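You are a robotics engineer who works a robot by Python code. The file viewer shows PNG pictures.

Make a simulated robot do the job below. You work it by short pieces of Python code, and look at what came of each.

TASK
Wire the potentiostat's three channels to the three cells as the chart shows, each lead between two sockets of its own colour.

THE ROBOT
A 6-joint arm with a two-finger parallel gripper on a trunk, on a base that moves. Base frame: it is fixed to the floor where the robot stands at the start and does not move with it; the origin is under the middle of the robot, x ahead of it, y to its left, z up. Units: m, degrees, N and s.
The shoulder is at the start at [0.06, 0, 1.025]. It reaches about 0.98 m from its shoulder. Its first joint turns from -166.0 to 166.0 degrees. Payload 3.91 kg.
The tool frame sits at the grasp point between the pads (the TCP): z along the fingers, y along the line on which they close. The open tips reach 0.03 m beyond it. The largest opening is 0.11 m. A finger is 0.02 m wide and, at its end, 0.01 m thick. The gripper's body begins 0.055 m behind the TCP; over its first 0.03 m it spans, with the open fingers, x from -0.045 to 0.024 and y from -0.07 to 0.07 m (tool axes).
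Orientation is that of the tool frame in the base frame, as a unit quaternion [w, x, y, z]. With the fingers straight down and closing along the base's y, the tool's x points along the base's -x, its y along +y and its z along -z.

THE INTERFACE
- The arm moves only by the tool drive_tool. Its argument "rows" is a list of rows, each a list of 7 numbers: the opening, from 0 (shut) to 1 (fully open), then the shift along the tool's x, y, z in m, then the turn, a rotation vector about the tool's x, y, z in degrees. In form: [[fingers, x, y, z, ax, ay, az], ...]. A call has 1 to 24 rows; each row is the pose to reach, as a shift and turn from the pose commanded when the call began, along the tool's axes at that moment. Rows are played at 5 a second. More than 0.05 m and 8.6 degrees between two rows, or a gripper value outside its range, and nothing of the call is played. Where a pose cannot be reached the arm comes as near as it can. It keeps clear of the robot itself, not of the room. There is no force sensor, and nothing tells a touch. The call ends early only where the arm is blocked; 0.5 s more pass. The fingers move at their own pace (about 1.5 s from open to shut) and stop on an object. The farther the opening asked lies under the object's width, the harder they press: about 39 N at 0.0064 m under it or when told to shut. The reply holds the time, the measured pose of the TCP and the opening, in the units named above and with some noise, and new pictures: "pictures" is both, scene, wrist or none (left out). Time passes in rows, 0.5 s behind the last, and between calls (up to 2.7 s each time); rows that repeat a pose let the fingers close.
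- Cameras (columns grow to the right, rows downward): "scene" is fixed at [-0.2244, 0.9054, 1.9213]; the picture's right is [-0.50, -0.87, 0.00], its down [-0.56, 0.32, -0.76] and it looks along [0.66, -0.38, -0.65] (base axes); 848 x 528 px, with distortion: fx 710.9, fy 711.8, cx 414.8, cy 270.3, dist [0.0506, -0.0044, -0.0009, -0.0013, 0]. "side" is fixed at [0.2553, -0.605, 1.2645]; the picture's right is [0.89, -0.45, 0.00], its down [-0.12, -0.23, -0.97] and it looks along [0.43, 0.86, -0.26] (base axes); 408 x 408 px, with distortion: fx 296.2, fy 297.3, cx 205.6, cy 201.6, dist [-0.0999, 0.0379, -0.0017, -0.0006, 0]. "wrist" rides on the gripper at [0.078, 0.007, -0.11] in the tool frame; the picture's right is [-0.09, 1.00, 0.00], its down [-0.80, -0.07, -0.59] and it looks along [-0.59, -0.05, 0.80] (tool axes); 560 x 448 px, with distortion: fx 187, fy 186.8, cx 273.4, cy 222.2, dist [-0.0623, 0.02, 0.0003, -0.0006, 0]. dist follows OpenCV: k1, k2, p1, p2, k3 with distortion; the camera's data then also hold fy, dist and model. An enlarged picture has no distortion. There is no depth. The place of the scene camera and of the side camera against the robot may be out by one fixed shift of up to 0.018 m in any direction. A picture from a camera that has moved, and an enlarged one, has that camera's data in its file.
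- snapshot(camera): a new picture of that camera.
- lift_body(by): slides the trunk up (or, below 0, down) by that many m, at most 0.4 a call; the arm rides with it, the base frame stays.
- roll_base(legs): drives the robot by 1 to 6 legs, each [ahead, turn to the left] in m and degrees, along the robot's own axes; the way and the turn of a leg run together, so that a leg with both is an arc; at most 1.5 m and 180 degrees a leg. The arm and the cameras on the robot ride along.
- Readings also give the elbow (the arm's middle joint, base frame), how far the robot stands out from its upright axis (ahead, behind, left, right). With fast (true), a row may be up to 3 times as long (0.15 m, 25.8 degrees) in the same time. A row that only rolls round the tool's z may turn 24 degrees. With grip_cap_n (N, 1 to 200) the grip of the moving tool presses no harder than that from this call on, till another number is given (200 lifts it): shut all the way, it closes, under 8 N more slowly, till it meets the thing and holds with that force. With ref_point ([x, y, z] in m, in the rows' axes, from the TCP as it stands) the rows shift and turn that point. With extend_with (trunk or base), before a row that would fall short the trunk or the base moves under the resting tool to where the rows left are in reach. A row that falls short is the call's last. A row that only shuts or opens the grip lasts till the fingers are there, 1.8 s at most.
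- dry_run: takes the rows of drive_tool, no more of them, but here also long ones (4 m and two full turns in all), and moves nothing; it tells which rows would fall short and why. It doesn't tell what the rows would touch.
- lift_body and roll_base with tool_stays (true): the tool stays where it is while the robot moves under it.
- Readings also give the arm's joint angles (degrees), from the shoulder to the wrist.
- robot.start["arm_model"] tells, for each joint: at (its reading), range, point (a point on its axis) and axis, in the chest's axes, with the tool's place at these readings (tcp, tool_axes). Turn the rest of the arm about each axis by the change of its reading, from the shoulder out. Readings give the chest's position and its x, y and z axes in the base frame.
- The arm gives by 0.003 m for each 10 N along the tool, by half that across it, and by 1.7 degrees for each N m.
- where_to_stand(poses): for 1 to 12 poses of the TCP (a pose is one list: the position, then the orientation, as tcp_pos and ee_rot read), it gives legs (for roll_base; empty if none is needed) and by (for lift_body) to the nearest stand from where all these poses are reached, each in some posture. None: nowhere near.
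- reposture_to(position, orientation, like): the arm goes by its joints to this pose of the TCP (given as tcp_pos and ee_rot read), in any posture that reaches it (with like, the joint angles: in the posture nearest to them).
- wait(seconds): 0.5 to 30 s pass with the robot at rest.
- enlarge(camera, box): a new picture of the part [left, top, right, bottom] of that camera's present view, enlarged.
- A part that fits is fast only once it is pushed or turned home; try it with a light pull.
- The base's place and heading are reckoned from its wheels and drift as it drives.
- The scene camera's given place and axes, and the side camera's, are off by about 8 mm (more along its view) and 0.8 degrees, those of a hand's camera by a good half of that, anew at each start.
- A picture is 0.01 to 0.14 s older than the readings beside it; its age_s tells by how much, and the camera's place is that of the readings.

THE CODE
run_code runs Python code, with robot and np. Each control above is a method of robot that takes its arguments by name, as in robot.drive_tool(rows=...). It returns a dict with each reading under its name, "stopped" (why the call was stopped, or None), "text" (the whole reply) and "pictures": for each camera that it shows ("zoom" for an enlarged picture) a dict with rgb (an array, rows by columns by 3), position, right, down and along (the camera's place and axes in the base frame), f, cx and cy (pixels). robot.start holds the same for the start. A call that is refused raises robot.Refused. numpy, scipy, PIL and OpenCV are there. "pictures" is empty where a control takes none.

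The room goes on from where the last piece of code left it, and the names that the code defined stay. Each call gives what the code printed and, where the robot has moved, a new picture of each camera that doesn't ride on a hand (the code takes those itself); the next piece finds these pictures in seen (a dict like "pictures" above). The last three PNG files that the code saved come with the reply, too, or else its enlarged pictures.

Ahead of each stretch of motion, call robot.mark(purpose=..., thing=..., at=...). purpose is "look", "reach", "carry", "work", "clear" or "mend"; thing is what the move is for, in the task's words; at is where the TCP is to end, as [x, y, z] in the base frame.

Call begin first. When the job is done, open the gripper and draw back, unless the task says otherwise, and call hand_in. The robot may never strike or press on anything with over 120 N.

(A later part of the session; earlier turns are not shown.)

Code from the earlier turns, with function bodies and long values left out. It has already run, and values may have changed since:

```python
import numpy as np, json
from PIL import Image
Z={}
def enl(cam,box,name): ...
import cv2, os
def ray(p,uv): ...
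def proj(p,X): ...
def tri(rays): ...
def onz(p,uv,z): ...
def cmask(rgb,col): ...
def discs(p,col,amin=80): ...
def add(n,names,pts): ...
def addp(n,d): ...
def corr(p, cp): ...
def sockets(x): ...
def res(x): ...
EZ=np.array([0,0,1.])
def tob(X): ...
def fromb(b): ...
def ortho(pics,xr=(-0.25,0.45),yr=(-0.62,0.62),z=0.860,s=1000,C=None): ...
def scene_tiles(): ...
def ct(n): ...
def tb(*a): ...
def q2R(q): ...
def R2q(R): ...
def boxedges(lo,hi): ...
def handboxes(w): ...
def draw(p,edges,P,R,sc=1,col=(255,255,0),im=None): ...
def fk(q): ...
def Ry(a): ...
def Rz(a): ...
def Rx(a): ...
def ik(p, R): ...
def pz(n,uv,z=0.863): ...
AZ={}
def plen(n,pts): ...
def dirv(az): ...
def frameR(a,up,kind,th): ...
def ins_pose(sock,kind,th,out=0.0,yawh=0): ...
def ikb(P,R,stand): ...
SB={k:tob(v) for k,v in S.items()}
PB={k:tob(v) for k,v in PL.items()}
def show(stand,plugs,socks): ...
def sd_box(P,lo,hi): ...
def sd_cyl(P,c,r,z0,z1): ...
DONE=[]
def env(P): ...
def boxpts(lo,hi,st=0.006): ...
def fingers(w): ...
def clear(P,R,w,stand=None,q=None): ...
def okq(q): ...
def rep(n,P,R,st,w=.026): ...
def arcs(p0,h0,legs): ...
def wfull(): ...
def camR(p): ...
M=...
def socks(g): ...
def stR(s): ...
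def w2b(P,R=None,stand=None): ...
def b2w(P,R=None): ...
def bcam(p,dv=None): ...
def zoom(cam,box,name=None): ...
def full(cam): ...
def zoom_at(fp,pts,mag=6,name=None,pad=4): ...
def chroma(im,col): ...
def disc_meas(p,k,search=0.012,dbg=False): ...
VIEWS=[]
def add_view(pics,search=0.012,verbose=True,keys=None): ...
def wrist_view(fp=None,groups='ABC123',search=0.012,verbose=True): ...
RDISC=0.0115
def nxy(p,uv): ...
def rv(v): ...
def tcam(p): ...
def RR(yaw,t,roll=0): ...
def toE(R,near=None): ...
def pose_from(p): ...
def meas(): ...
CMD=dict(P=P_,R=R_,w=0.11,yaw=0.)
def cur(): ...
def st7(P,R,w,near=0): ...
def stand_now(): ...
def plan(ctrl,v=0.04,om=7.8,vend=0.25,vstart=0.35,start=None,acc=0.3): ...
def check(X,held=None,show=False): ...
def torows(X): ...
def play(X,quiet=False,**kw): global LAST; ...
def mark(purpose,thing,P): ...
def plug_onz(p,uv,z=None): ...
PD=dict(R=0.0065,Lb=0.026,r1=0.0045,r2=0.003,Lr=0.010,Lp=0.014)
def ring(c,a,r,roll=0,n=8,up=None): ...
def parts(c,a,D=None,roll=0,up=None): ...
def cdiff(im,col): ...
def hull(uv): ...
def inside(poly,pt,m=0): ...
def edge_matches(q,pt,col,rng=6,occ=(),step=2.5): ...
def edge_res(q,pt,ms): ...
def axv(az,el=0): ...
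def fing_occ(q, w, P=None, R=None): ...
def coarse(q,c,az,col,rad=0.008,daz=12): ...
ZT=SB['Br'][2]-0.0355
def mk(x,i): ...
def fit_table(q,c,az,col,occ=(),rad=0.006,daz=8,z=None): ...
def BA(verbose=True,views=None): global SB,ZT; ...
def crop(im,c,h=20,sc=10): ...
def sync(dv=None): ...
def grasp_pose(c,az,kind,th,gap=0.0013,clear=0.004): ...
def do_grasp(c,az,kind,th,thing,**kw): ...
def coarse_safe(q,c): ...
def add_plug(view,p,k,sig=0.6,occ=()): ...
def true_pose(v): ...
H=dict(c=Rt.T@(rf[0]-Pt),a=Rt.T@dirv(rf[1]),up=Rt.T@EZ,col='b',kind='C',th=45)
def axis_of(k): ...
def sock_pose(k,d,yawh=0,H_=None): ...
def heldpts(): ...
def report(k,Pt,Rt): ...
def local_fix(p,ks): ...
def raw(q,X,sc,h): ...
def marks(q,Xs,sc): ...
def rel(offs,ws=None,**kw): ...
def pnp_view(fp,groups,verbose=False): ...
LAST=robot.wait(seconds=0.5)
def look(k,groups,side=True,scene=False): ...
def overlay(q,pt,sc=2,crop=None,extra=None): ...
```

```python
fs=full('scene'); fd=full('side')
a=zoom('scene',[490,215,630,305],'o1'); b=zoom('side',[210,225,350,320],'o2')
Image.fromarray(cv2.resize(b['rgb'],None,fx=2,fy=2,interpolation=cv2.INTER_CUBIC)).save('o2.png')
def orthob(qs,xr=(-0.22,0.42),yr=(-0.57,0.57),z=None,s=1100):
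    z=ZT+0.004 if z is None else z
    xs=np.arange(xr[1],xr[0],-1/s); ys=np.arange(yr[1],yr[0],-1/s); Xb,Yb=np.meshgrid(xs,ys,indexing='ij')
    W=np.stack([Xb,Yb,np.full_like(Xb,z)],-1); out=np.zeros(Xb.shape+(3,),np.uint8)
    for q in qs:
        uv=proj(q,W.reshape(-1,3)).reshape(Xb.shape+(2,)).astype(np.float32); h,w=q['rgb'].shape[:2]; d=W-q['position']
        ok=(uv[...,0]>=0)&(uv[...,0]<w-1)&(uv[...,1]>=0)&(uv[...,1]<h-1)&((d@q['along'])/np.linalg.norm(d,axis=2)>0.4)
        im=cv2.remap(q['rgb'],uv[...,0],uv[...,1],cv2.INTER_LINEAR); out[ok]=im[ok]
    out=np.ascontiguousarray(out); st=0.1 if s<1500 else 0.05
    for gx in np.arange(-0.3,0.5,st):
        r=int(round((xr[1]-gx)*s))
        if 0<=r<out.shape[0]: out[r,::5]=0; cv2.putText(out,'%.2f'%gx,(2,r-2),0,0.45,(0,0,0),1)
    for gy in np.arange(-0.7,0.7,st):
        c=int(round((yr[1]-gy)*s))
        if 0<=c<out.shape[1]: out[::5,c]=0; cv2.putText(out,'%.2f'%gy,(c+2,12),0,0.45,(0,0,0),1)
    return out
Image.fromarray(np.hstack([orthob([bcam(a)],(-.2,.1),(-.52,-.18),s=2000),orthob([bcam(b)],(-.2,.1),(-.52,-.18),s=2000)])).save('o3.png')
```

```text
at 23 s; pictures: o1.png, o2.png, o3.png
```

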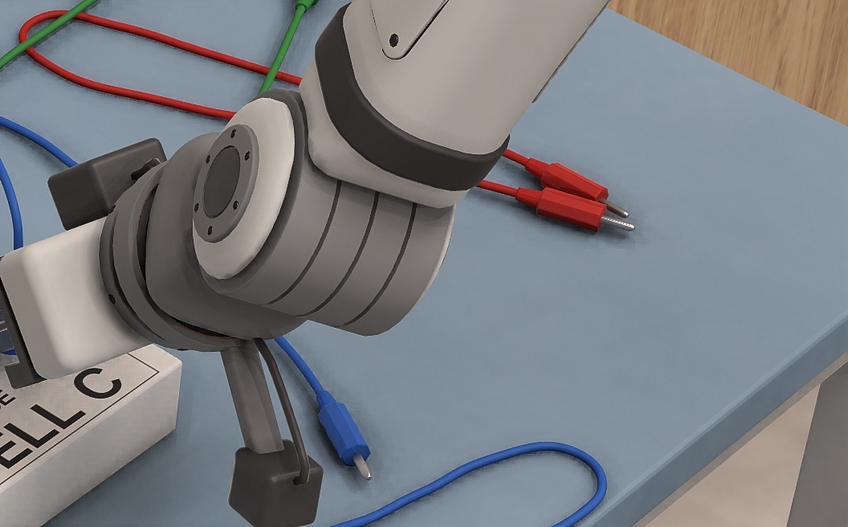

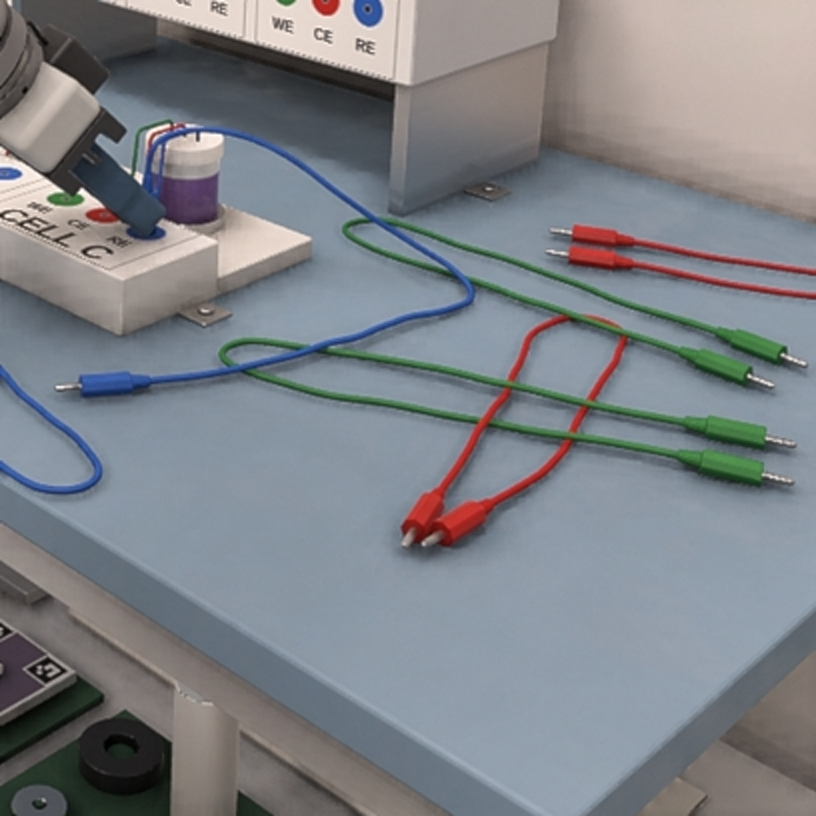

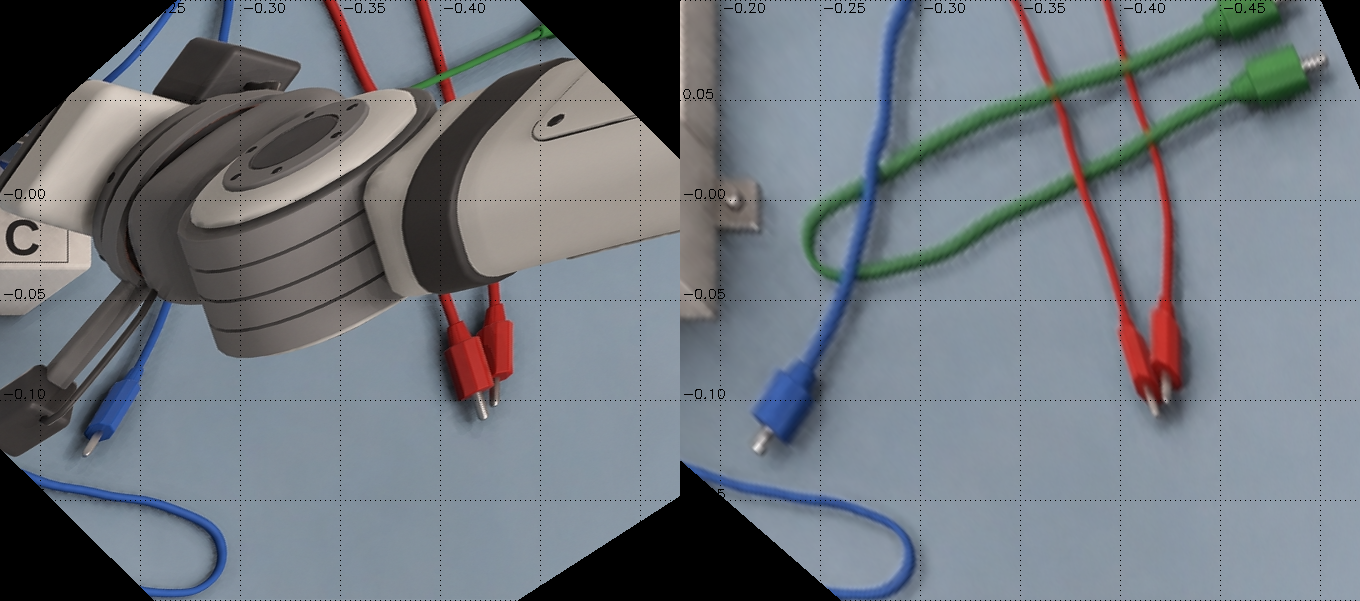

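```python
DONE.append('Cb')
def locate(k,guess,az,cam='scene',rad=0.008,daz=16,show=True):
    c=np.r_[guess[:2],M['zp']]; p=zoom_at(full(cam),[c]); q=bcam(p); r=fit_table(q,c,az,k[0].lower(),rad=rad,daz=daz); print(k,cam,r)
    if show: Image.fromarray(overlay(q,parts(r[0],dirv(r[1])),2,250)).save('loc.png')
    PB[k],AZ[k]=r[0],r[1]; return r
locate('B3b',(-0.104,-0.233),152)
def pregrasp(k,kind,th,near,h=0.035,w=0.026):
    P,R=grasp_pose(PB[k],AZ[k],kind,th); g=st7(P,R,w,near); return g,g+[0,0,h,0,0,0,0]
def release_rows(w=0.021,back=None):
    x0=cur(); x=x0.copy(); x[6]=w
    if back is not None: x[:3]+=back
    return x
g,pre=pregrasp('B3b','P',15,150)
xo=release_rows(); zt=RR(*xo[3:6])[:,2]
ctrl=[xo+np.r_[-zt*0.05,0,0,0,0],[-0.10,-0.19,1.0,15,25,0,.026],[-0.10,-0.235,0.99,120,12,0,.026],pre+[0,0,.03,0,0,0,0],pre]
X=np.vstack([xo,plan(ctrl,start=xo)]); check(X,show=True)
```

```text
B3b scene (array([-0.1063, -0.2343,  0.8546]), np.float64(148.60264196960242), 60, 0.3177020030593749)
[ -0.022  -0.154   0.919 -14.997  45.054   0.      0.021] [ -34.   20.    0.  136. -104.   34.  146.]
[ -0.032  -0.152   0.929 -14.58   44.784   0.      0.021] [ -35.   18.    0.  137. -101.   34.  144.]
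[ -0.049  -0.153   0.947 -11.259  42.795   0.      0.022] [-35.  13.   0. 139. -97.  30. 137.]
[-0.064 -0.159  0.962 -4.763 39.337  0.     0.022] [-33.   7.   0. 141. -93.  23. 125.]
[-0.073 -0.166  0.971  2.251 36.051  0.     0.023] [-29.   4.   0. 142. -85.  16. 108.]
[-0.08  -0.173  0.978  9.41  33.092  0.     0.024] [-25.   1.   0. 142. -63.  10.  77.]
[-0.085 -0.18   0.983 16.691 30.448  0.     0.024] [-22.  -1.   0. 142. -19.   9.  24.]
[-0.089 -0.185  0.986 24.077 28.115  0.     0.025] [-18.  -2.   0. 141.  11.  12. -15.]
[-0.092 -0.191  0.989 31.553 26.084  0.     0.025] [-15.  -2.   0. 140.  23.  17. -36.]
[-0.094 -0.196  0.991 39.092 24.304  0.     0.025] [-13.  -1.   0. 139.  27.  22. -49.]
[-0.096 -0.2    0.992 46.676 22.725  0.     0.026] [-11.  -1.   0. 138.  29.  27. -59.]
[-0.097 -0.205  0.993 54.293 21.315  0.     0.026] [ -9.  -0.   0. 136.  29.  31. -68.]
[-0.098 -0.209  0.993 61.936 20.05   0.     0.026] [ -8.   1.   0. 135.  28.  35. -75.]
[-0.099 -0.212  0.992 69.599 18.916  0.     0.026] [ -7.   2.   0. 134.  27.  38. -82.]
[-0.099 -0.216  0.991 77.279 17.903  0.     0.026] [ -6.   3.   0. 132.  26.  41. -89.]
[-0.1   -0.219  0.99  84.974 17.004  0.     0.026] [ -6.   4.   0. 131.  24.  44. -96.]
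[-0.1   -0.222  0.988 92.68  16.219  0.     0.026] [  -6.    5.    0.  130.   23.   46. -102.]
[ -0.1    -0.225   0.985 100.398  15.55    0.      0.026] [  -6.    6.    0.  129.   21.   48. -109.]
[ -0.1    -0.228   0.982 108.126  15.007   0.      0.026] [  -6.    7.    0.  128.   20.   49. -115.]
[ -0.1    -0.23    0.977 115.862  14.61    0.      0.026] [  -6.    8.    0.  127.   18.   50. -121.]
[ -0.1    -0.233   0.972 123.605  14.372   0.      0.026] [  -6.   10.    0.  127.   16.   51. -128.]
[ -0.099  -0.235   0.964 131.352  14.311   0.      0.026] [  -6.   11.    0.  126.   15.   52. -135.]
[ -0.099  -0.237   0.954 138.865  14.442   0.      0.026] [  -6.   13.    0.  126.   14.   52. -141.]
[ -0.099  -0.238   0.942 144.514  14.694   0.      0.026] [  -7.   15.    0.  126.   13.   51. -146.]
[ -0.099  -0.239   0.926 148.052  14.948   0.      0.026] [  -7.   17.    0.  126.   13.   49. -150.]
[ -0.099  -0.239   0.916 148.603  15.      0.      0.026] [  -7.   18.    0.  126.   13.   48. -150.]
rows 26 maxstep [ 4.  5.  0.  2. 44.  7. 53.] min|q6| 9.0 maxq4 142.0 end [  -7.   18.    0.  126.   13.   48. -150.]
{'fing': (0.0027, 'Cb', 0), 'body': (0.0556, 'block', 0), 'arm': (0.1428, 'block', 0)}
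at 23 s; pictures: loc.png
```

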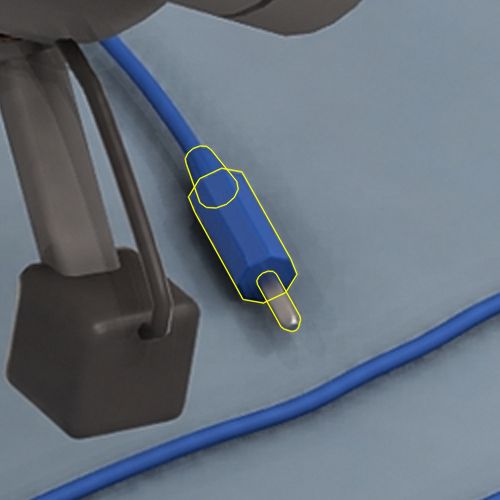

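```python
def do_clear(thing,ctrl,w=0.021,run=True,back=None):
    xo=release_rows(w,back); X=np.vstack([xo,plan([np.array(c,float) for c in ctrl],start=xo,vstart=0.3,vend=0.5)]); check(X)
    if run: mark('clear',thing,X[-1]); play(X)
def do_reach(thing,ctrl,g,run=True,**kw):
    X=plan(ctrl,**{**dict(om=8.3,vstart=0.5),**kw}); check(X)
    if run: mark('reach',thing,g); play(X)
    return X
_play=play
def play(X,quiet=False,**kw):
    global LAST
    X=np.atleast_2d(X); nch=int(np.ceil(len(X)/24))
    for Xi in np.array_split(X,nch):
        r=robot.drive_tool(rows=torows(Xi),**kw); LAST=r; x=Xi[-1]
        CMD['P'],CMD['R']=b2w(x[:3],RR(*x[3:6])); CMD['w']=x[6]; CMD['yaw']=x[3]
        e=(w2b(r['tcp_pos'])-x[:3])*1e3
        if not quiet: print('t',r['time'],'err mm',e.round(1),'w',r['grip_width'],'q',r['joint angles'],'chest z',r['chest position'][2])
        extra=[l for l in r['text'].split('\n') if l.split(':')[0] not in ('time','tcp_pos','ee_rot','grip_width','joint angles','elbow','trunk travel left (down, up)','robot x, y, heading','stands out','chest position','chest axes',"joints allow a turn about the tool's z of")]
        if extra: print('NOTE',extra)
        if r['stopped']: print('STOPPED',r['stopped']); raise RuntimeError('stopped')
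    return r
do_clear('blue lead',[xo+np.r_[-zt*0.04,0,-3,0,0],[-0.075,-0.17,0.98,-2,18,0,.026]])
do_reach('blue lead',[[-0.09,-0.2,0.995,50,5,0,.026],[-0.10,-0.235,0.98,125,10,0,.026],pre+[0,0,.02,0,0,0,0],pre],g)
def at_pregrasp(k,groups='BC'):
    fp=full('wrist'); Pt,Rt,v=pnp_view(fp,groups); p=zoom_at(fp,[PB[k]]); q=bcam(p,None if v is None else v['dv'])
    r=fit_table(q,PB[k],AZ[k],k[0].lower(),occ=fing_occ(q,CMD['w'],Pt,Rt),rad=0.005,daz=8); print(k,r,'shift',((r[0]-PB[k])*1e3).round(1))
    print('hand-cmd',((Pt-cur()[:3])*1e3).round(2),(toE(Rt,CMD['yaw'])-cur()[3:6]).round(2))
    PB[k],AZ[k]=r[0],r[1]
    Image.fromarray(fp['rgb'][:300]).resize((1120,600),Image.LANCZOS).save('w.png'); Image.fromarray(overlay(q,parts(r[0],dirv(r[1])),1.5)).save('o.png')
    return Pt,Rt
Pt,Rt=at_pregrasp('B3b')
```

```text
rows 7 maxstep [ 3.  4.  0.  2. 26.  5. 31.] min|q6| 22.0 maxq4 137.0 end [-25.   5.   0. 132. -18.  28.  42.]
{'fing': (0.0027, 'Cb', 0), 'body': (0.0556, 'block', 0), 'arm': (0.1428, 'block', 0)}
t 25.1 err mm [-0.7 -0.3  1.4] w 0.0256 q [-24.9, 4.7, 0.0, 132.1, -17.8, 27.9, 42.5] chest z 1.0247
rows 21 maxstep [ 2.  2.  0.  1.  6.  2. 15.] min|q6| 28.0 maxq4 132.0 end [  -7.   18.    0.  126.   13.   48. -150.]
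{'fing': (0.0363, 'table', 20), 'body': (0.0603, 'Cb', 20), 'arm': (0.1591, 'Cb', 20)}
t 29.7 err mm [-0.3  0.1 -0.5] w 0.0256 q [-6.8, 18.0, 0.0, 126.6, 13.0, 47.6, -150.4] chest z 1.0248
pnp ['Ag', 'Ar', 'Ab', 'Bg', 'Br', 'Bb', 'Cg', 'Cb'] dv [-0.74  0.4  -0.7  -0.25 -0.76 -0.23] res 0.59
B3b (array([-0.1062, -0.2342,  0.8546]), np.float64(148.7608065003993), 173, 0.4635235977882241) shift [0.  0.1 0. ]
hand-cmd [-0.06 -0.02 -0.63] [-0.44 -0.2  -0.21]
at 30 s; pictures: scene, side, w.png, o.png
```

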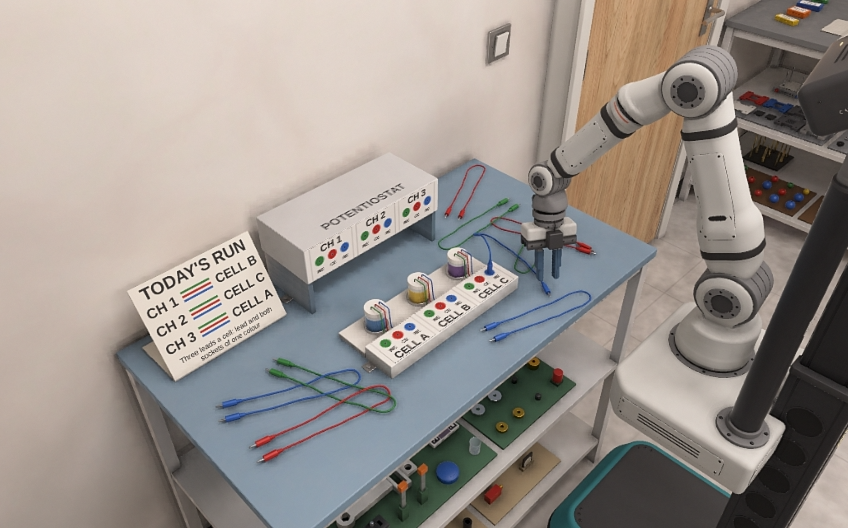

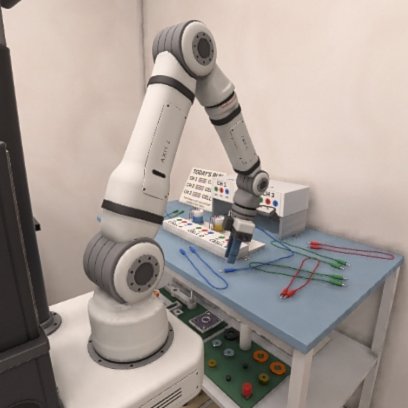

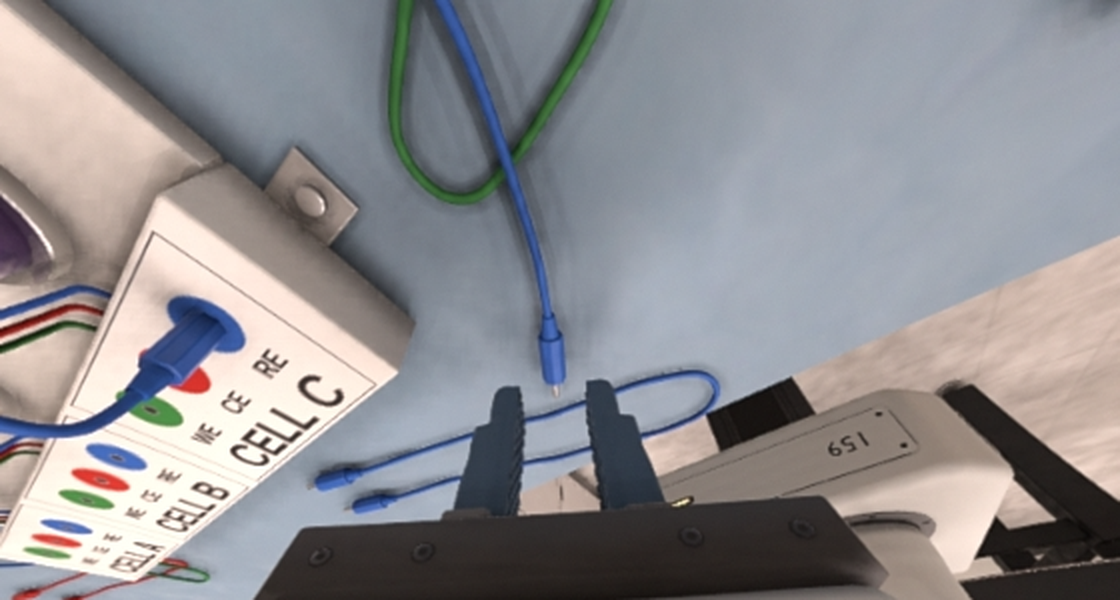

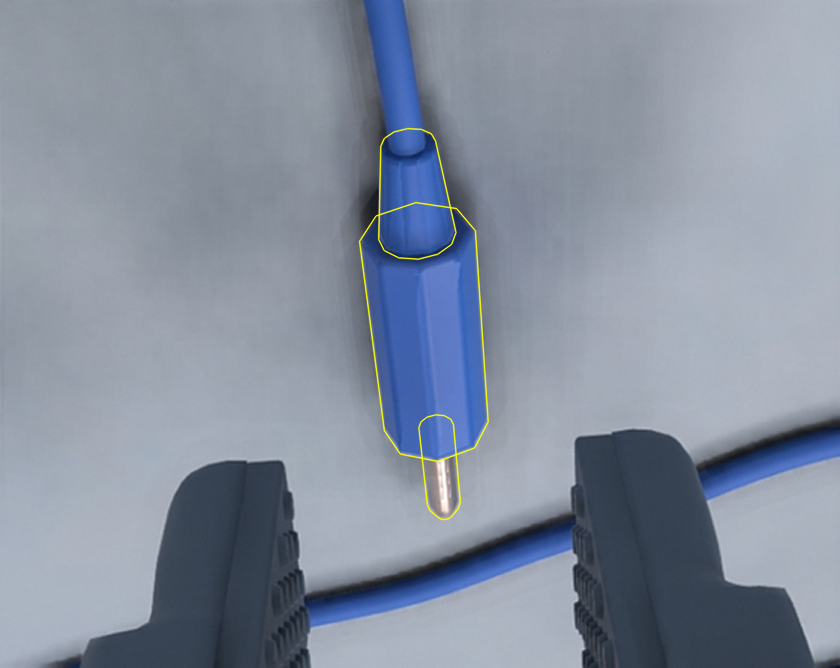

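```python
def do_grasp(k,kind,th,thing,off=np.zeros(3),**kw):
    P,R=grasp_pose(PB[k],AZ[k],kind,th,**kw); g=st7(P-off,R,CMD['w'],CMD['yaw']); x0=cur()
    mid=g.copy(); mid[2]=g[2]+0.5*(x0[2]-g[2])
    X=plan([mid,g],v=0.018,vend=0.2,vstart=0.4); cl=g.copy(); cl[6]=0
    X=np.vstack([X,cl]); mark('reach',thing,g); play(X); return g
def in_hand(k,kind,th,groups='BC'):
    global H
    fp=full('wrist'); Pt,Rt,v=pnp_view(fp,groups); p=zoom_at(fp,[PB[k]]); q=bcam(p,None if v is None else v['dv'])
    print('hand-cmd',((Pt-cur()[:3])*1e3).round(2),(toE(Rt,CMD['yaw'])-cur()[3:6]).round(2))
    r=fit_table(q,PB[k],AZ[k],k[0].lower(),occ=fing_occ(q,0.0105,Pt,Rt),rad=0.002,daz=0); print(r,'shift',((r[0]-PB[k])*1e3).round(2))
    a=Rt.T@dirv(r[1]); ay=a[1]; a[1]=0; a/=np.linalg.norm(a)
    H=dict(c=Rt.T@(r[0]-Pt),a=a,up=Rt.T@EZ,col=k[0].lower(),kind=kind,th=th); print('H',(H['c']*1e3).round(2),H['a'],'ay',round(ay,4))
    Z['held0']=p
    Image.fromarray(overlay(tcam(p),parts(H['c'],H['a'],up=H['up']),2,330)).save('o.png'); return Pt,Rt
g=do_grasp('B3b','P',15,'blue lead')
Pt,Rt=in_hand('B3b','P',15,'ABC')
```

```text
t 31.6 err mm [0.2 0.6 0. ] w 0.0096 q [-6.9, 22.3, 0.0, 127.6, 14.1, 42.5, -152.3] chest z 1.0247
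pnp ['Ab', 'Bg', 'Br', 'Bb', 'Cb'] dv [ 0.18 -0.57 -0.22 -0.15 -0.86  0.33] res 0.30
hand-cmd [ 0.03  0.46 -0.13] [-0.18 -0.18 -0.19]
(array([-0.106 , -0.2337,  0.8546]), np.float64(148.52655032942604), 50, 0.8318025558502868) shift [0.21 0.46 0.  ]
H [-1.35  0.02 28.02] [-0.9667  0.      0.2558] ay -0.0009
at 32 s; pictures: scene, side, o.png
```

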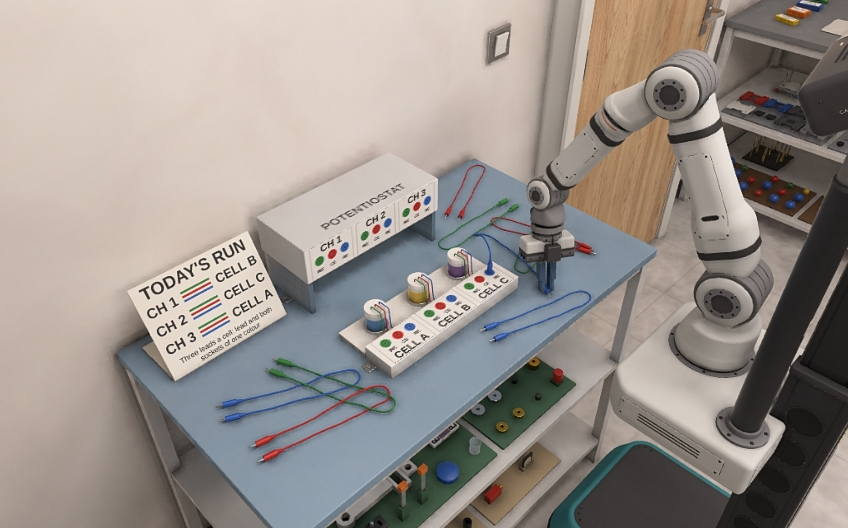

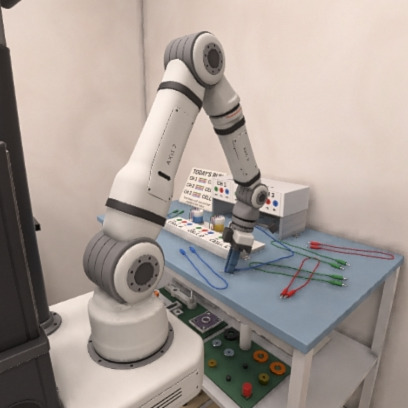

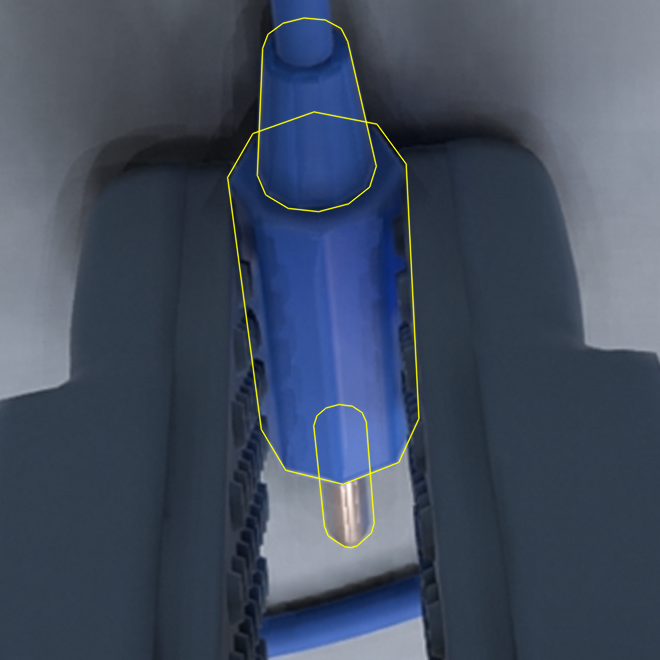

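```python
def do_carry(k,thing,via,d=0.005,yawh=0,run=True,lift=0.05,appr=None,**kw):
    x0=cur(); near=yawh if H['kind']=='C' else 0
    hov=st7(*sock_pose(k,d,yawh),0,near); ax=axis_of(k)
    appr=(-ax*0.03+([0,0,0.012] if H['kind']=='P' else 0)) if appr is None else np.array(appr)
    ctrl=[x0+[0,0,lift,0,0,0,0]]+[np.r_[v_,0,0] for v_ in via]+[hov+np.r_[appr,0,0,0,0],hov]
    X=plan(ctrl,**{**dict(om=8.3,vend=0.12),**kw}); check(X,heldpts())
    if run: mark('carry',thing,sock_pose(k,-PD['Lp'],yawh)[0]); play(X)
    return X
_wv=wrist_view
def add_view(pics,search=0.012,verbose=True,keys=None):
    ms={}
    for p in pics:
        q=bcam(p); h,w=p['rgb'].shape[:2]
        for k in (keys or SB):
            if k in DONE: continue
            d=SB[k]-q['position']; nrm=np.array([0,0,1.]) if k[0] in 'ABC' else np.array([-1.,0,0])
            if d@q['along']<0.03 or -d@nrm/np.linalg.norm(d)<0.2: continue
            uv=proj(q,SB[k])
            if not(0<uv[0]<w and 0<uv[1]<h): continue
            m=disc_meas(p,k,search)
            if m and abs(m['rad']-RDISC)<0.0005 and (k not in ms or m['sig']<ms[k]['sig']): ms[k]=m
    if verbose: print(' '.join('%s(%.1f,%.1f r%.1f n%d)'%(k,*(m['off']*1e3),m['rad']*1e3,m['n']) for k,m in ms.items()))
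    p=pics[0]; v=dict(cam=p['cam'],stand=p.get('stand',0),pos=np.array(p['position']),R=camR(p),ms=ms,dv=np.zeros(6))
    if ms: VIEWS.append(v)
    return v
X=do_carry('2b','blue lead',[[-0.06,-0.27,1.03,115,15],[0.07,-0.26,1.07,55,15],[0.12,-0.10,1.06,10,15]],d=0.006)
Pt,Rt,tip=look('2b','ABC123',scene=True)
Image.fromarray(full('wrist')['rgb'][:300]).resize((1120,600),Image.LANCZOS).save('w.png')
```

```text
rows 23 maxstep [ 4.  4.  0.  4.  4.  4. 14.] min|q6| 42.0 maxq4 128.0 end [-26.  38.   0.  75.  -8.  54.  31.]
{'fing': (0.0149, 'table', 0), 'body': (0.0478, 'Cb', 0), 'arm': (0.1387, 'pot', 22), 'held': (0.006, 'pot', 22)}
t 36.8 err mm [0.7 0.2 2.5] w 0.0096 q [-26.2, 37.7, 0.0, 74.9, -8.1, 54.3, 31.3] chest z 1.0247
pnp ['1g', '1r', '1b', '2g', '2r', '3g', '3r', '3b'] dv [ 0.14 -0.64  0.13  0.27  0.16  0.21] res 0.28
2b tip-socket mm [-7.01  0.04  1.19] axis [ 1.     -0.0047  0.0005]
side shift px [-0.09 -0.11] 5
scene shift px [0.22 0.  ] 4
at 37 s; pictures: scene, side, o.png, w.png
```

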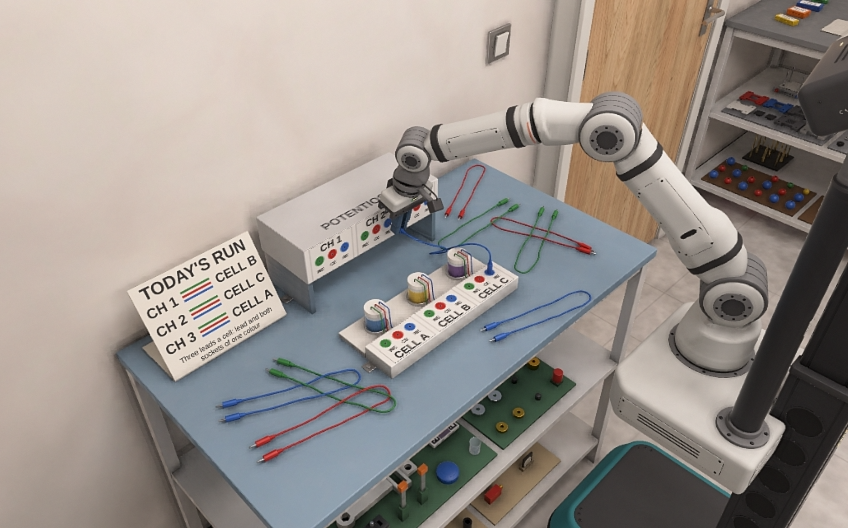

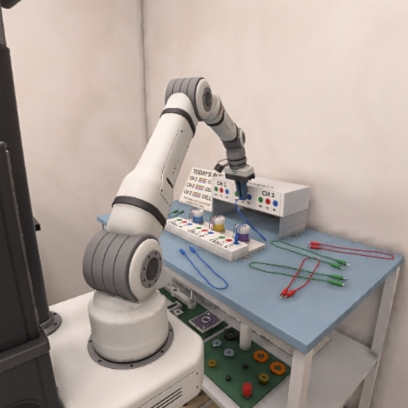

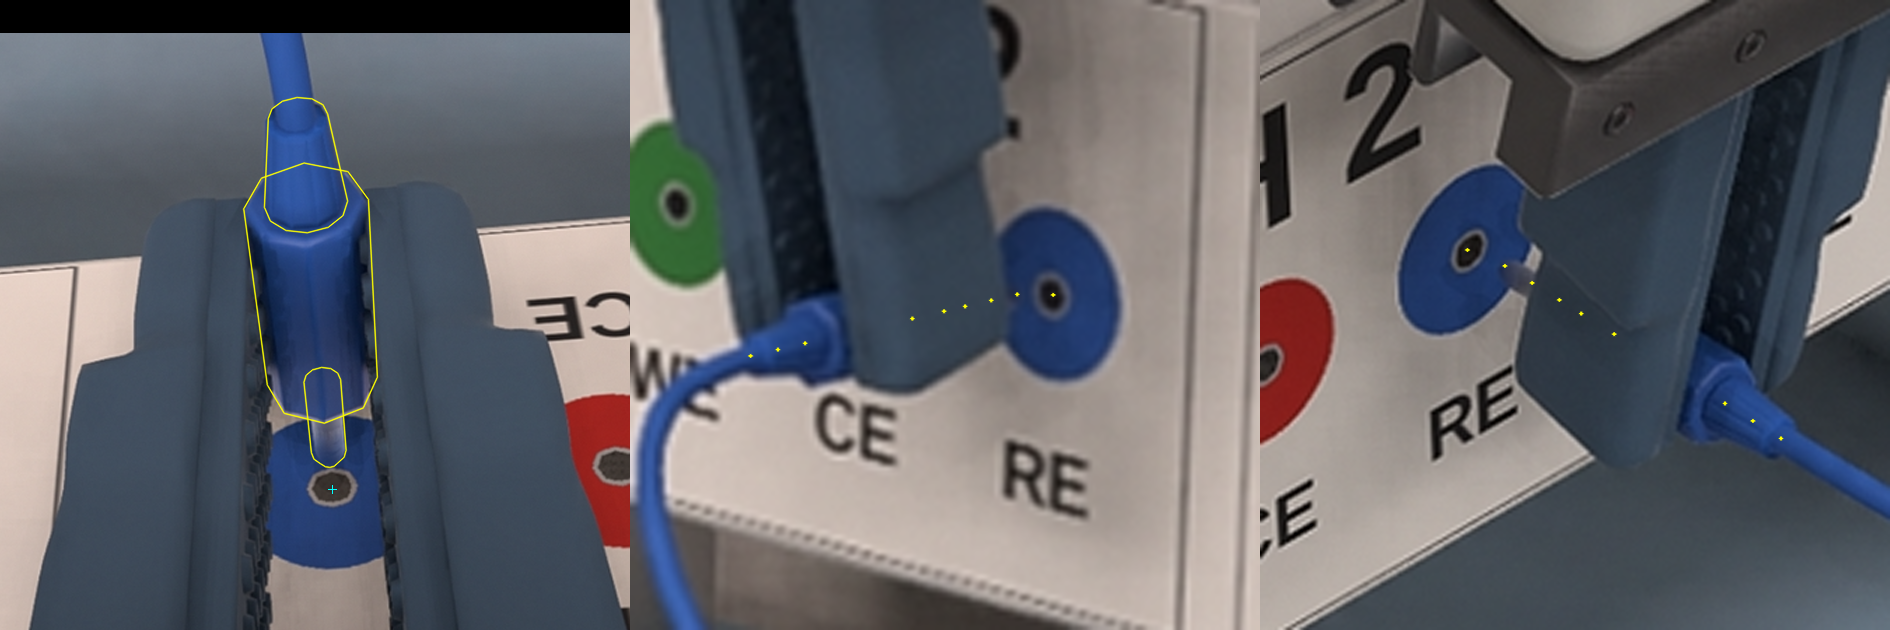

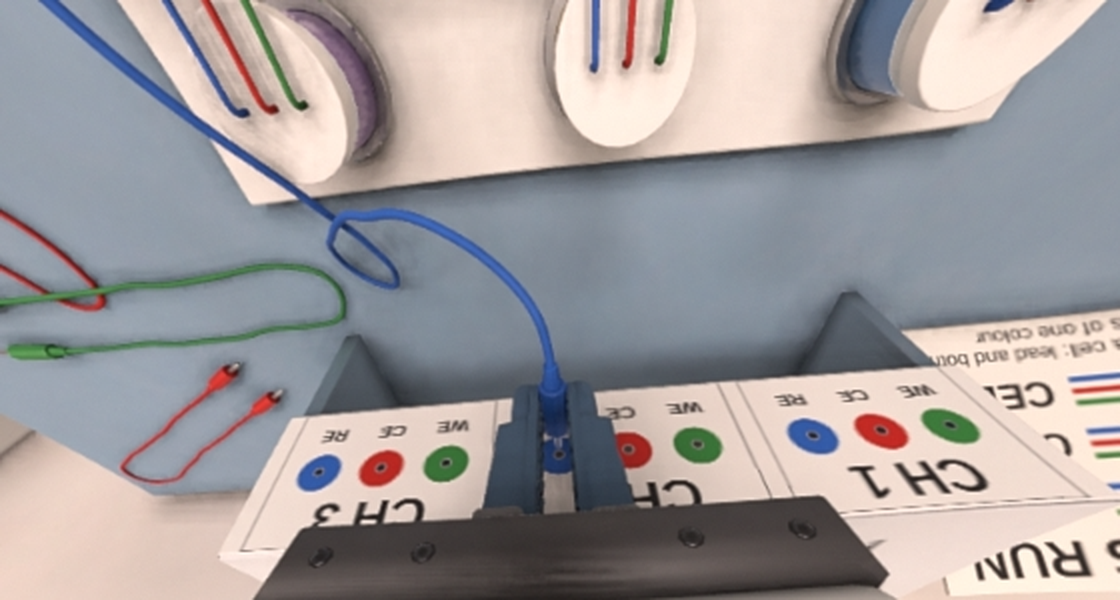

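```python
def start_in(k,tip,thing,gain=0.7,depth=0.003,yawh=0):
    ax=axis_of(k); e=SB[k]-tip; d=e@ax; lat=(e-ax*d)*gain
    mark('work',thing,sock_pose(k,-PD['Lp'],yawh)[0])
    rel([lat+ax*d*0.45,lat+ax*(d-0.001),lat+ax*(d+0.001),lat+ax*(d+depth)])
start_in('2b',tip,'blue lead')
Pt,Rt,tip=look('2b','123',scene=True)
```

```text
t 37.8 err mm [ 1.3 -0.8  0.2] w 0.0096 q [-25.7, 39.3, 0.0, 72.3, -7.7, 55.4, 30.4] chest z 1.0247
pnp ['1g', '1r', '1b', '2g', '2r', '3g', '3r', '3b'] dv [-0.71 -1.22  0.15  0.39 -0.6   0.61] res 0.15
2b tip-socket mm [ 3.47 -0.16  0.13] axis [ 1.     -0.0029 -0.0044]
side shift px [-0.08 -0.11] 5
scene shift px [0.22 0.03] 4
at 38 s; pictures: scene, side, o.png
```

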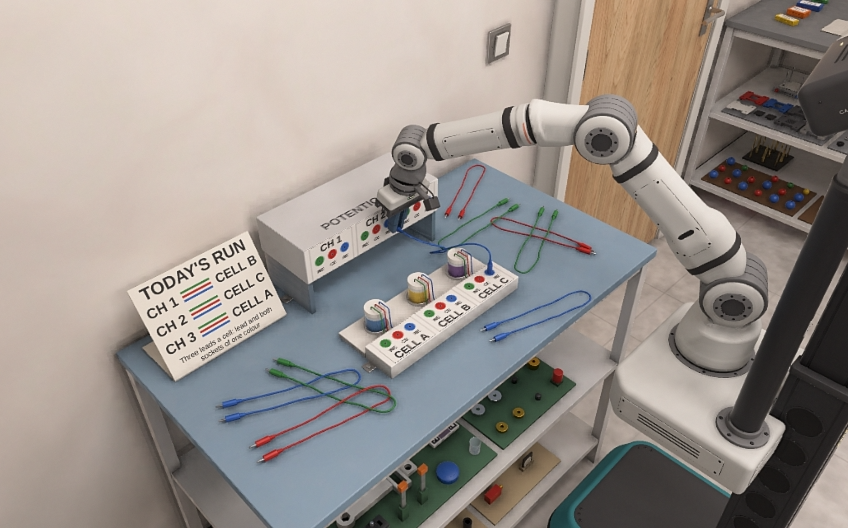

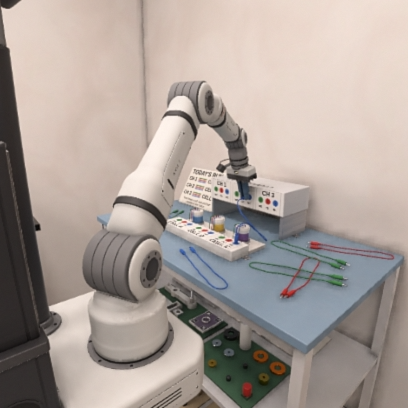

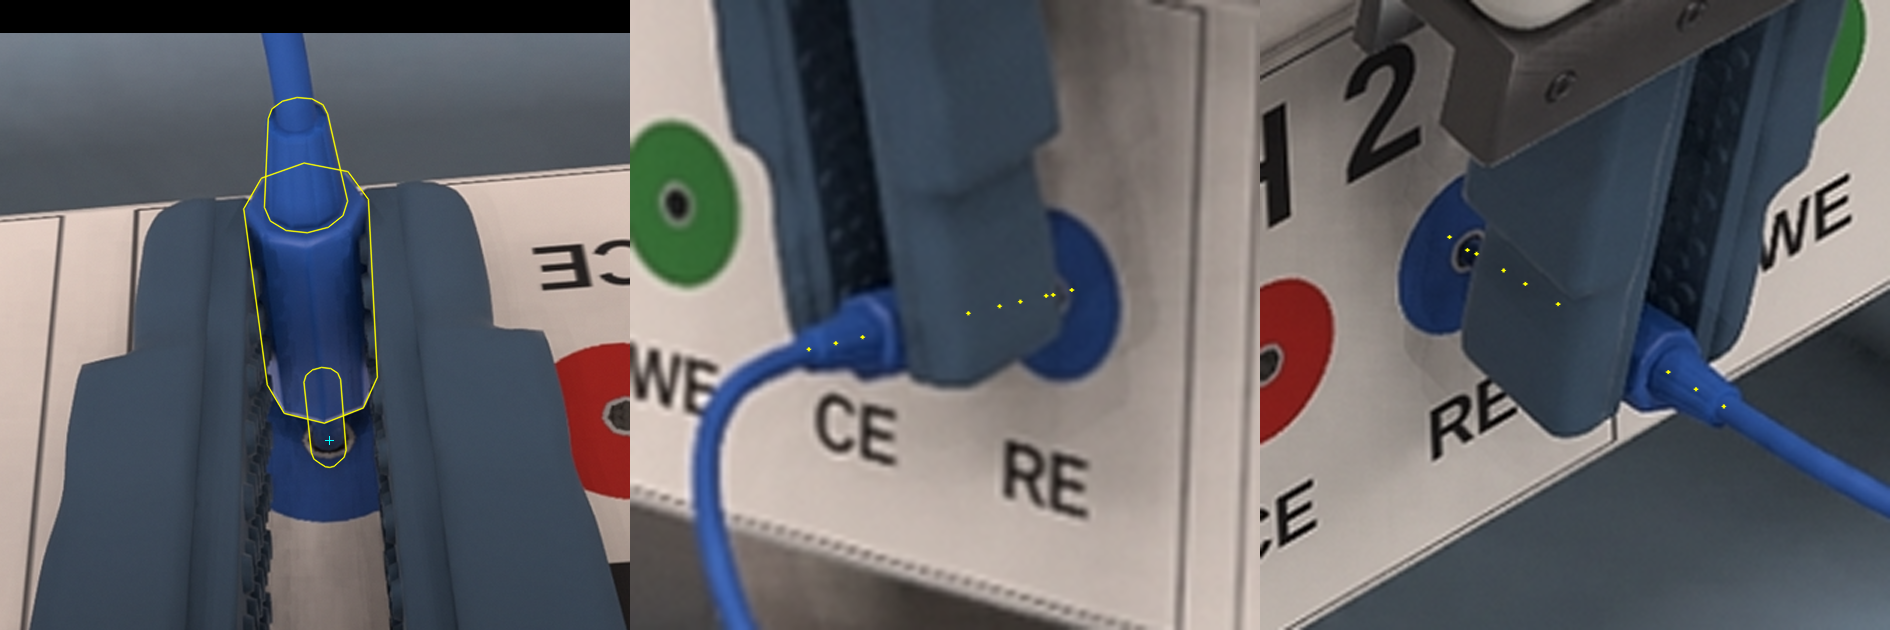

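```python
HOME=0.0138
def press(k,tip,over=0.005):
    ax=axis_of(k); D=HOME-(tip-SB[k])@ax+over
    rel([ax*D*f for f in (0.2,0.45,0.7,0.9,1.0)])
press('2b',tip)
Pt,Rt,tip=look('2b','123',scene=True)
print('hand-cmd',((Pt-cur()[:3])*1e3).round(2),(toE(Rt,CMD['yaw'])-cur()[3:6]).round(2))
```

```text
t 39.1 err mm [-4.1 -0.1 -0.1] w 0.0096 q [-25.2, 41.1, 0.0, 69.0, -7.1, 57.2, 29.3] chest z 1.0249
pnp ['1g', '1r', '1b', '2g', '2r', '3g', '3r', '3b'] dv [-0.03 -0.55  0.43  0.24  0.68 -0.05] res 0.21
2b tip-socket mm [13.71 -0.11  0.08] axis [ 0.9999 -0.0023 -0.0109]
side shift px [-0.08 -0.11] 5
scene shift px [0.24 0.02] 5
hand-cmd [-5.34 -0.11  1.3 ] [-0.14 -0.62  0.24]
at 39 s; pictures: scene, side, o.png
```

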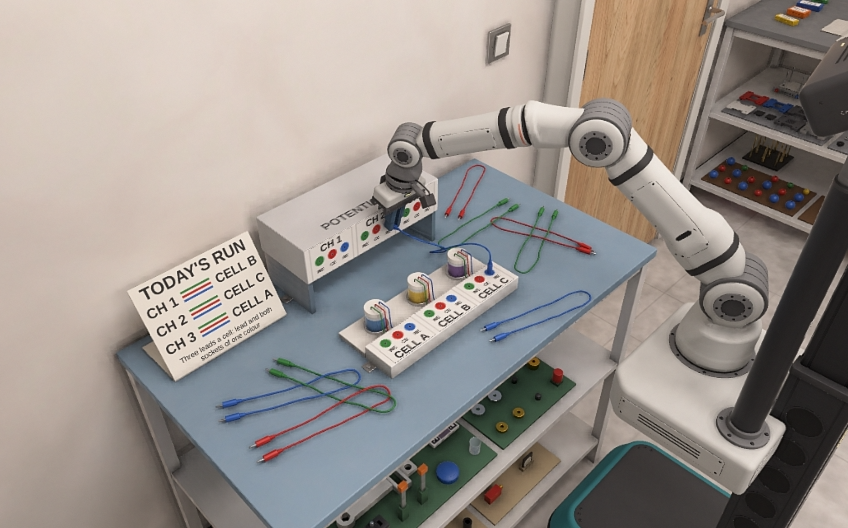

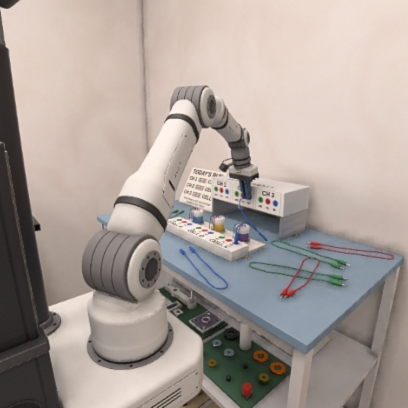

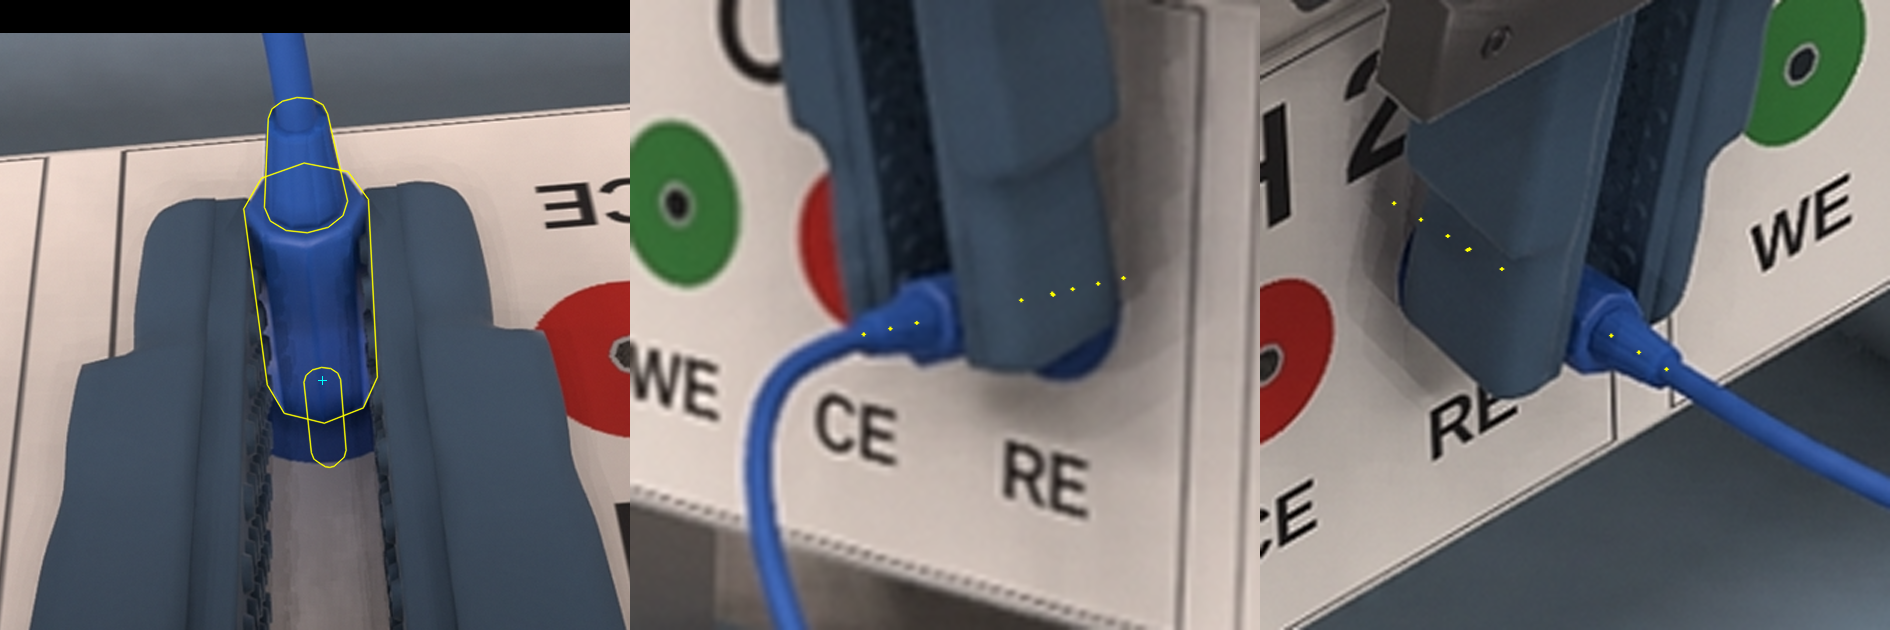

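```python
def pull(k,back):
    ax=axis_of(k); rel([-ax*back*f for f in (0.5,0.85,1.0)])
pull('2b',0.0062)
Pt,Rt,tip=look('2b','123',side=False)
print('hand-cmd',((Pt-cur()[:3])*1e3).round(2),(toE(Rt,CMD['yaw'])-cur()[3:6]).round(2))
for k in PB:
    if 'p'+k in M['pts'] and k[:2]!='B3': PB[k]=np.r_[M['pts']['p'+k],M['zp']]
locate('R3a',PB['R3a'],AZ['R3a']); locate('R3b',PB['R3b'],AZ['R3b'])
zoom('scene',[380,150,620,300],'o2')
```

```text
t 40.0 err mm [ 1.8 -0.1 -0.4] w 0.0096 q [-25.3, 40.5, 0.0, 70.1, -7.6, 56.0, 29.8] chest z 1.0258
pnp ['1g', '1r', '1b', '2g', '2r', '3g', '3r', '3b'] dv [ 0.18  1.31 -0.19 -0.4  -0.3   0.28] res 0.16
2b tip-socket mm [13.74 -0.1   0.15] axis [ 1.     -0.002   0.0016]
hand-cmd [ 0.56 -0.14  0.92] [-0.11  0.09  0.3 ]
R3a scene (array([ 0.26  , -0.2952,  0.8546]), np.float64(117.43049596754184), 42, 0.15646359452061634)
R3b scene (array([ 0.228 , -0.3119,  0.8546]), np.float64(117.37963800341166), 42, 0.1775581257615709)
at 40 s; pictures: scene, side, o.png, loc.png, o2.png
```

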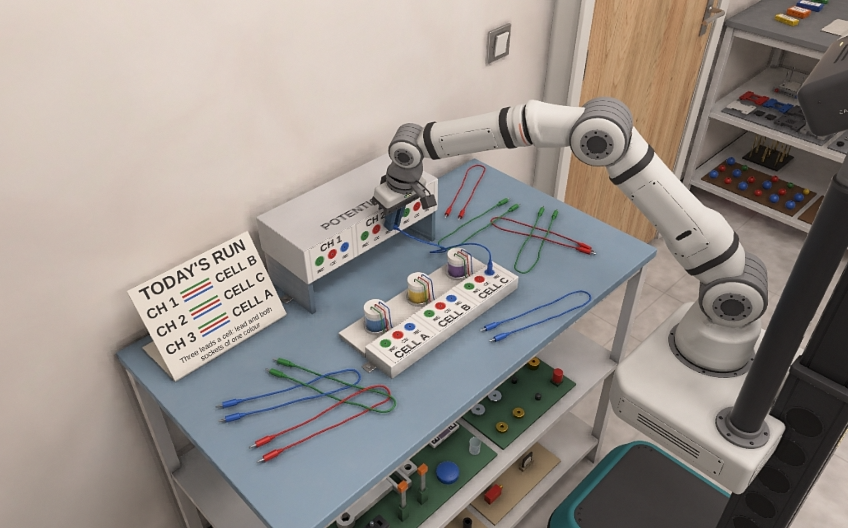

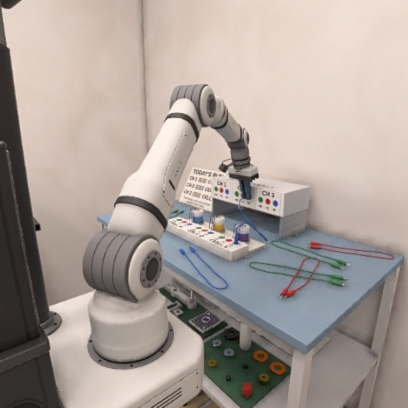

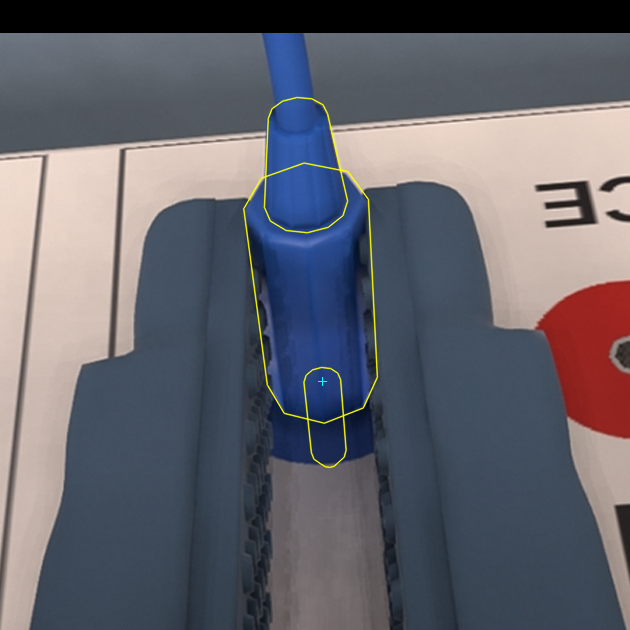

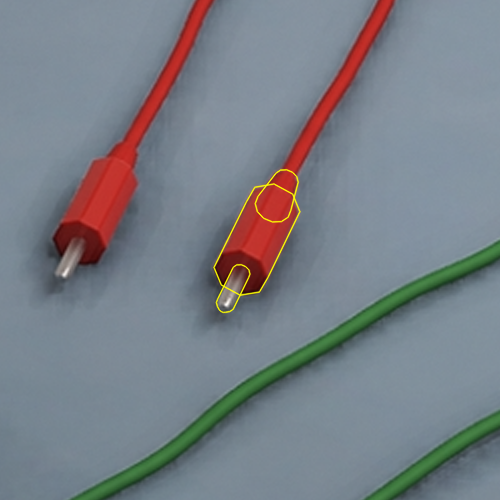

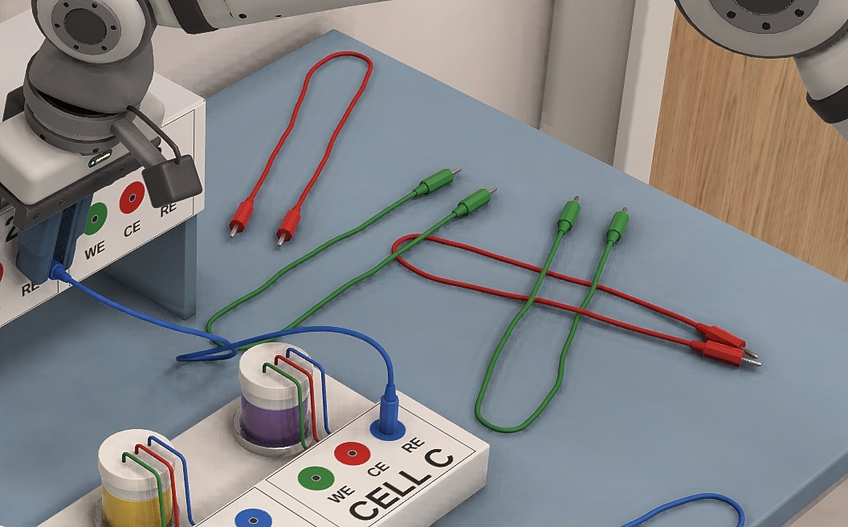

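```python
DONE.append('2b')
g,pre=pregrasp('R3b','C',38,-60,h=0.03)
x0=cur()
do_clear('blue lead',[x0+[-0.012,0,.035,0,0,0,.021],[0.14,-0.08,1.085,-8,8,0,.026]])
do_reach('red lead',[[0.13,-0.22,1.09,-30,-8,0,.026],[0.2,-0.33,1.02,-58,-32,0,.026],pre+[0,0,.03,0,0,0,0],pre],g,vend=0.15)
Pt,Rt=at_pregrasp('R3b','ABC')
```

```text
rows 6 maxstep [1. 2. 0. 0. 1. 4. 1.] min|q6| 56.0 maxq4 71.0 end [-22.  33.   0.  71.  -4.  69.  33.]
{'fing': (0.0027, '2b', 1), 'body': (0.0433, 'pot', 0), 'arm': (0.1299, 'pot', 0)}
t 42.5 err mm [-0.1 -0.2  2.4] w 0.0259 q [-22.5, 33.0, 0.0, 70.5, -4.5, 69.7, 32.8] chest z 1.0258
rows 13 maxstep [4. 7. 0. 7. 5. 4. 3.] min|q6| 70.0 maxq4 71.0 end [ 10.  71.   0.  32.  30. 100.  53.]
{'fing': (0.0313, 'table', 12), 'body': (0.0714, 'wall', 12), 'arm': (0.0509, 'wall', 12)}
t 45.6 err mm [-0.7 -0.6  1.1] w 0.0259 q [9.8, 70.5, 0.0, 33.1, 30.2, 99.7, 52.7] chest z 1.0259
R3b (array([ 0.2278, -0.3117,  0.8546]), np.float64(117.74998658984855), 166, 0.5156723469536169) shift [-0.2  0.2  0. ]
hand-cmd [-1.34 -0.65  1.55] [-0.12 -0.01 -0.04]
at 46 s; pictures: scene, side, w.png, o.png
```

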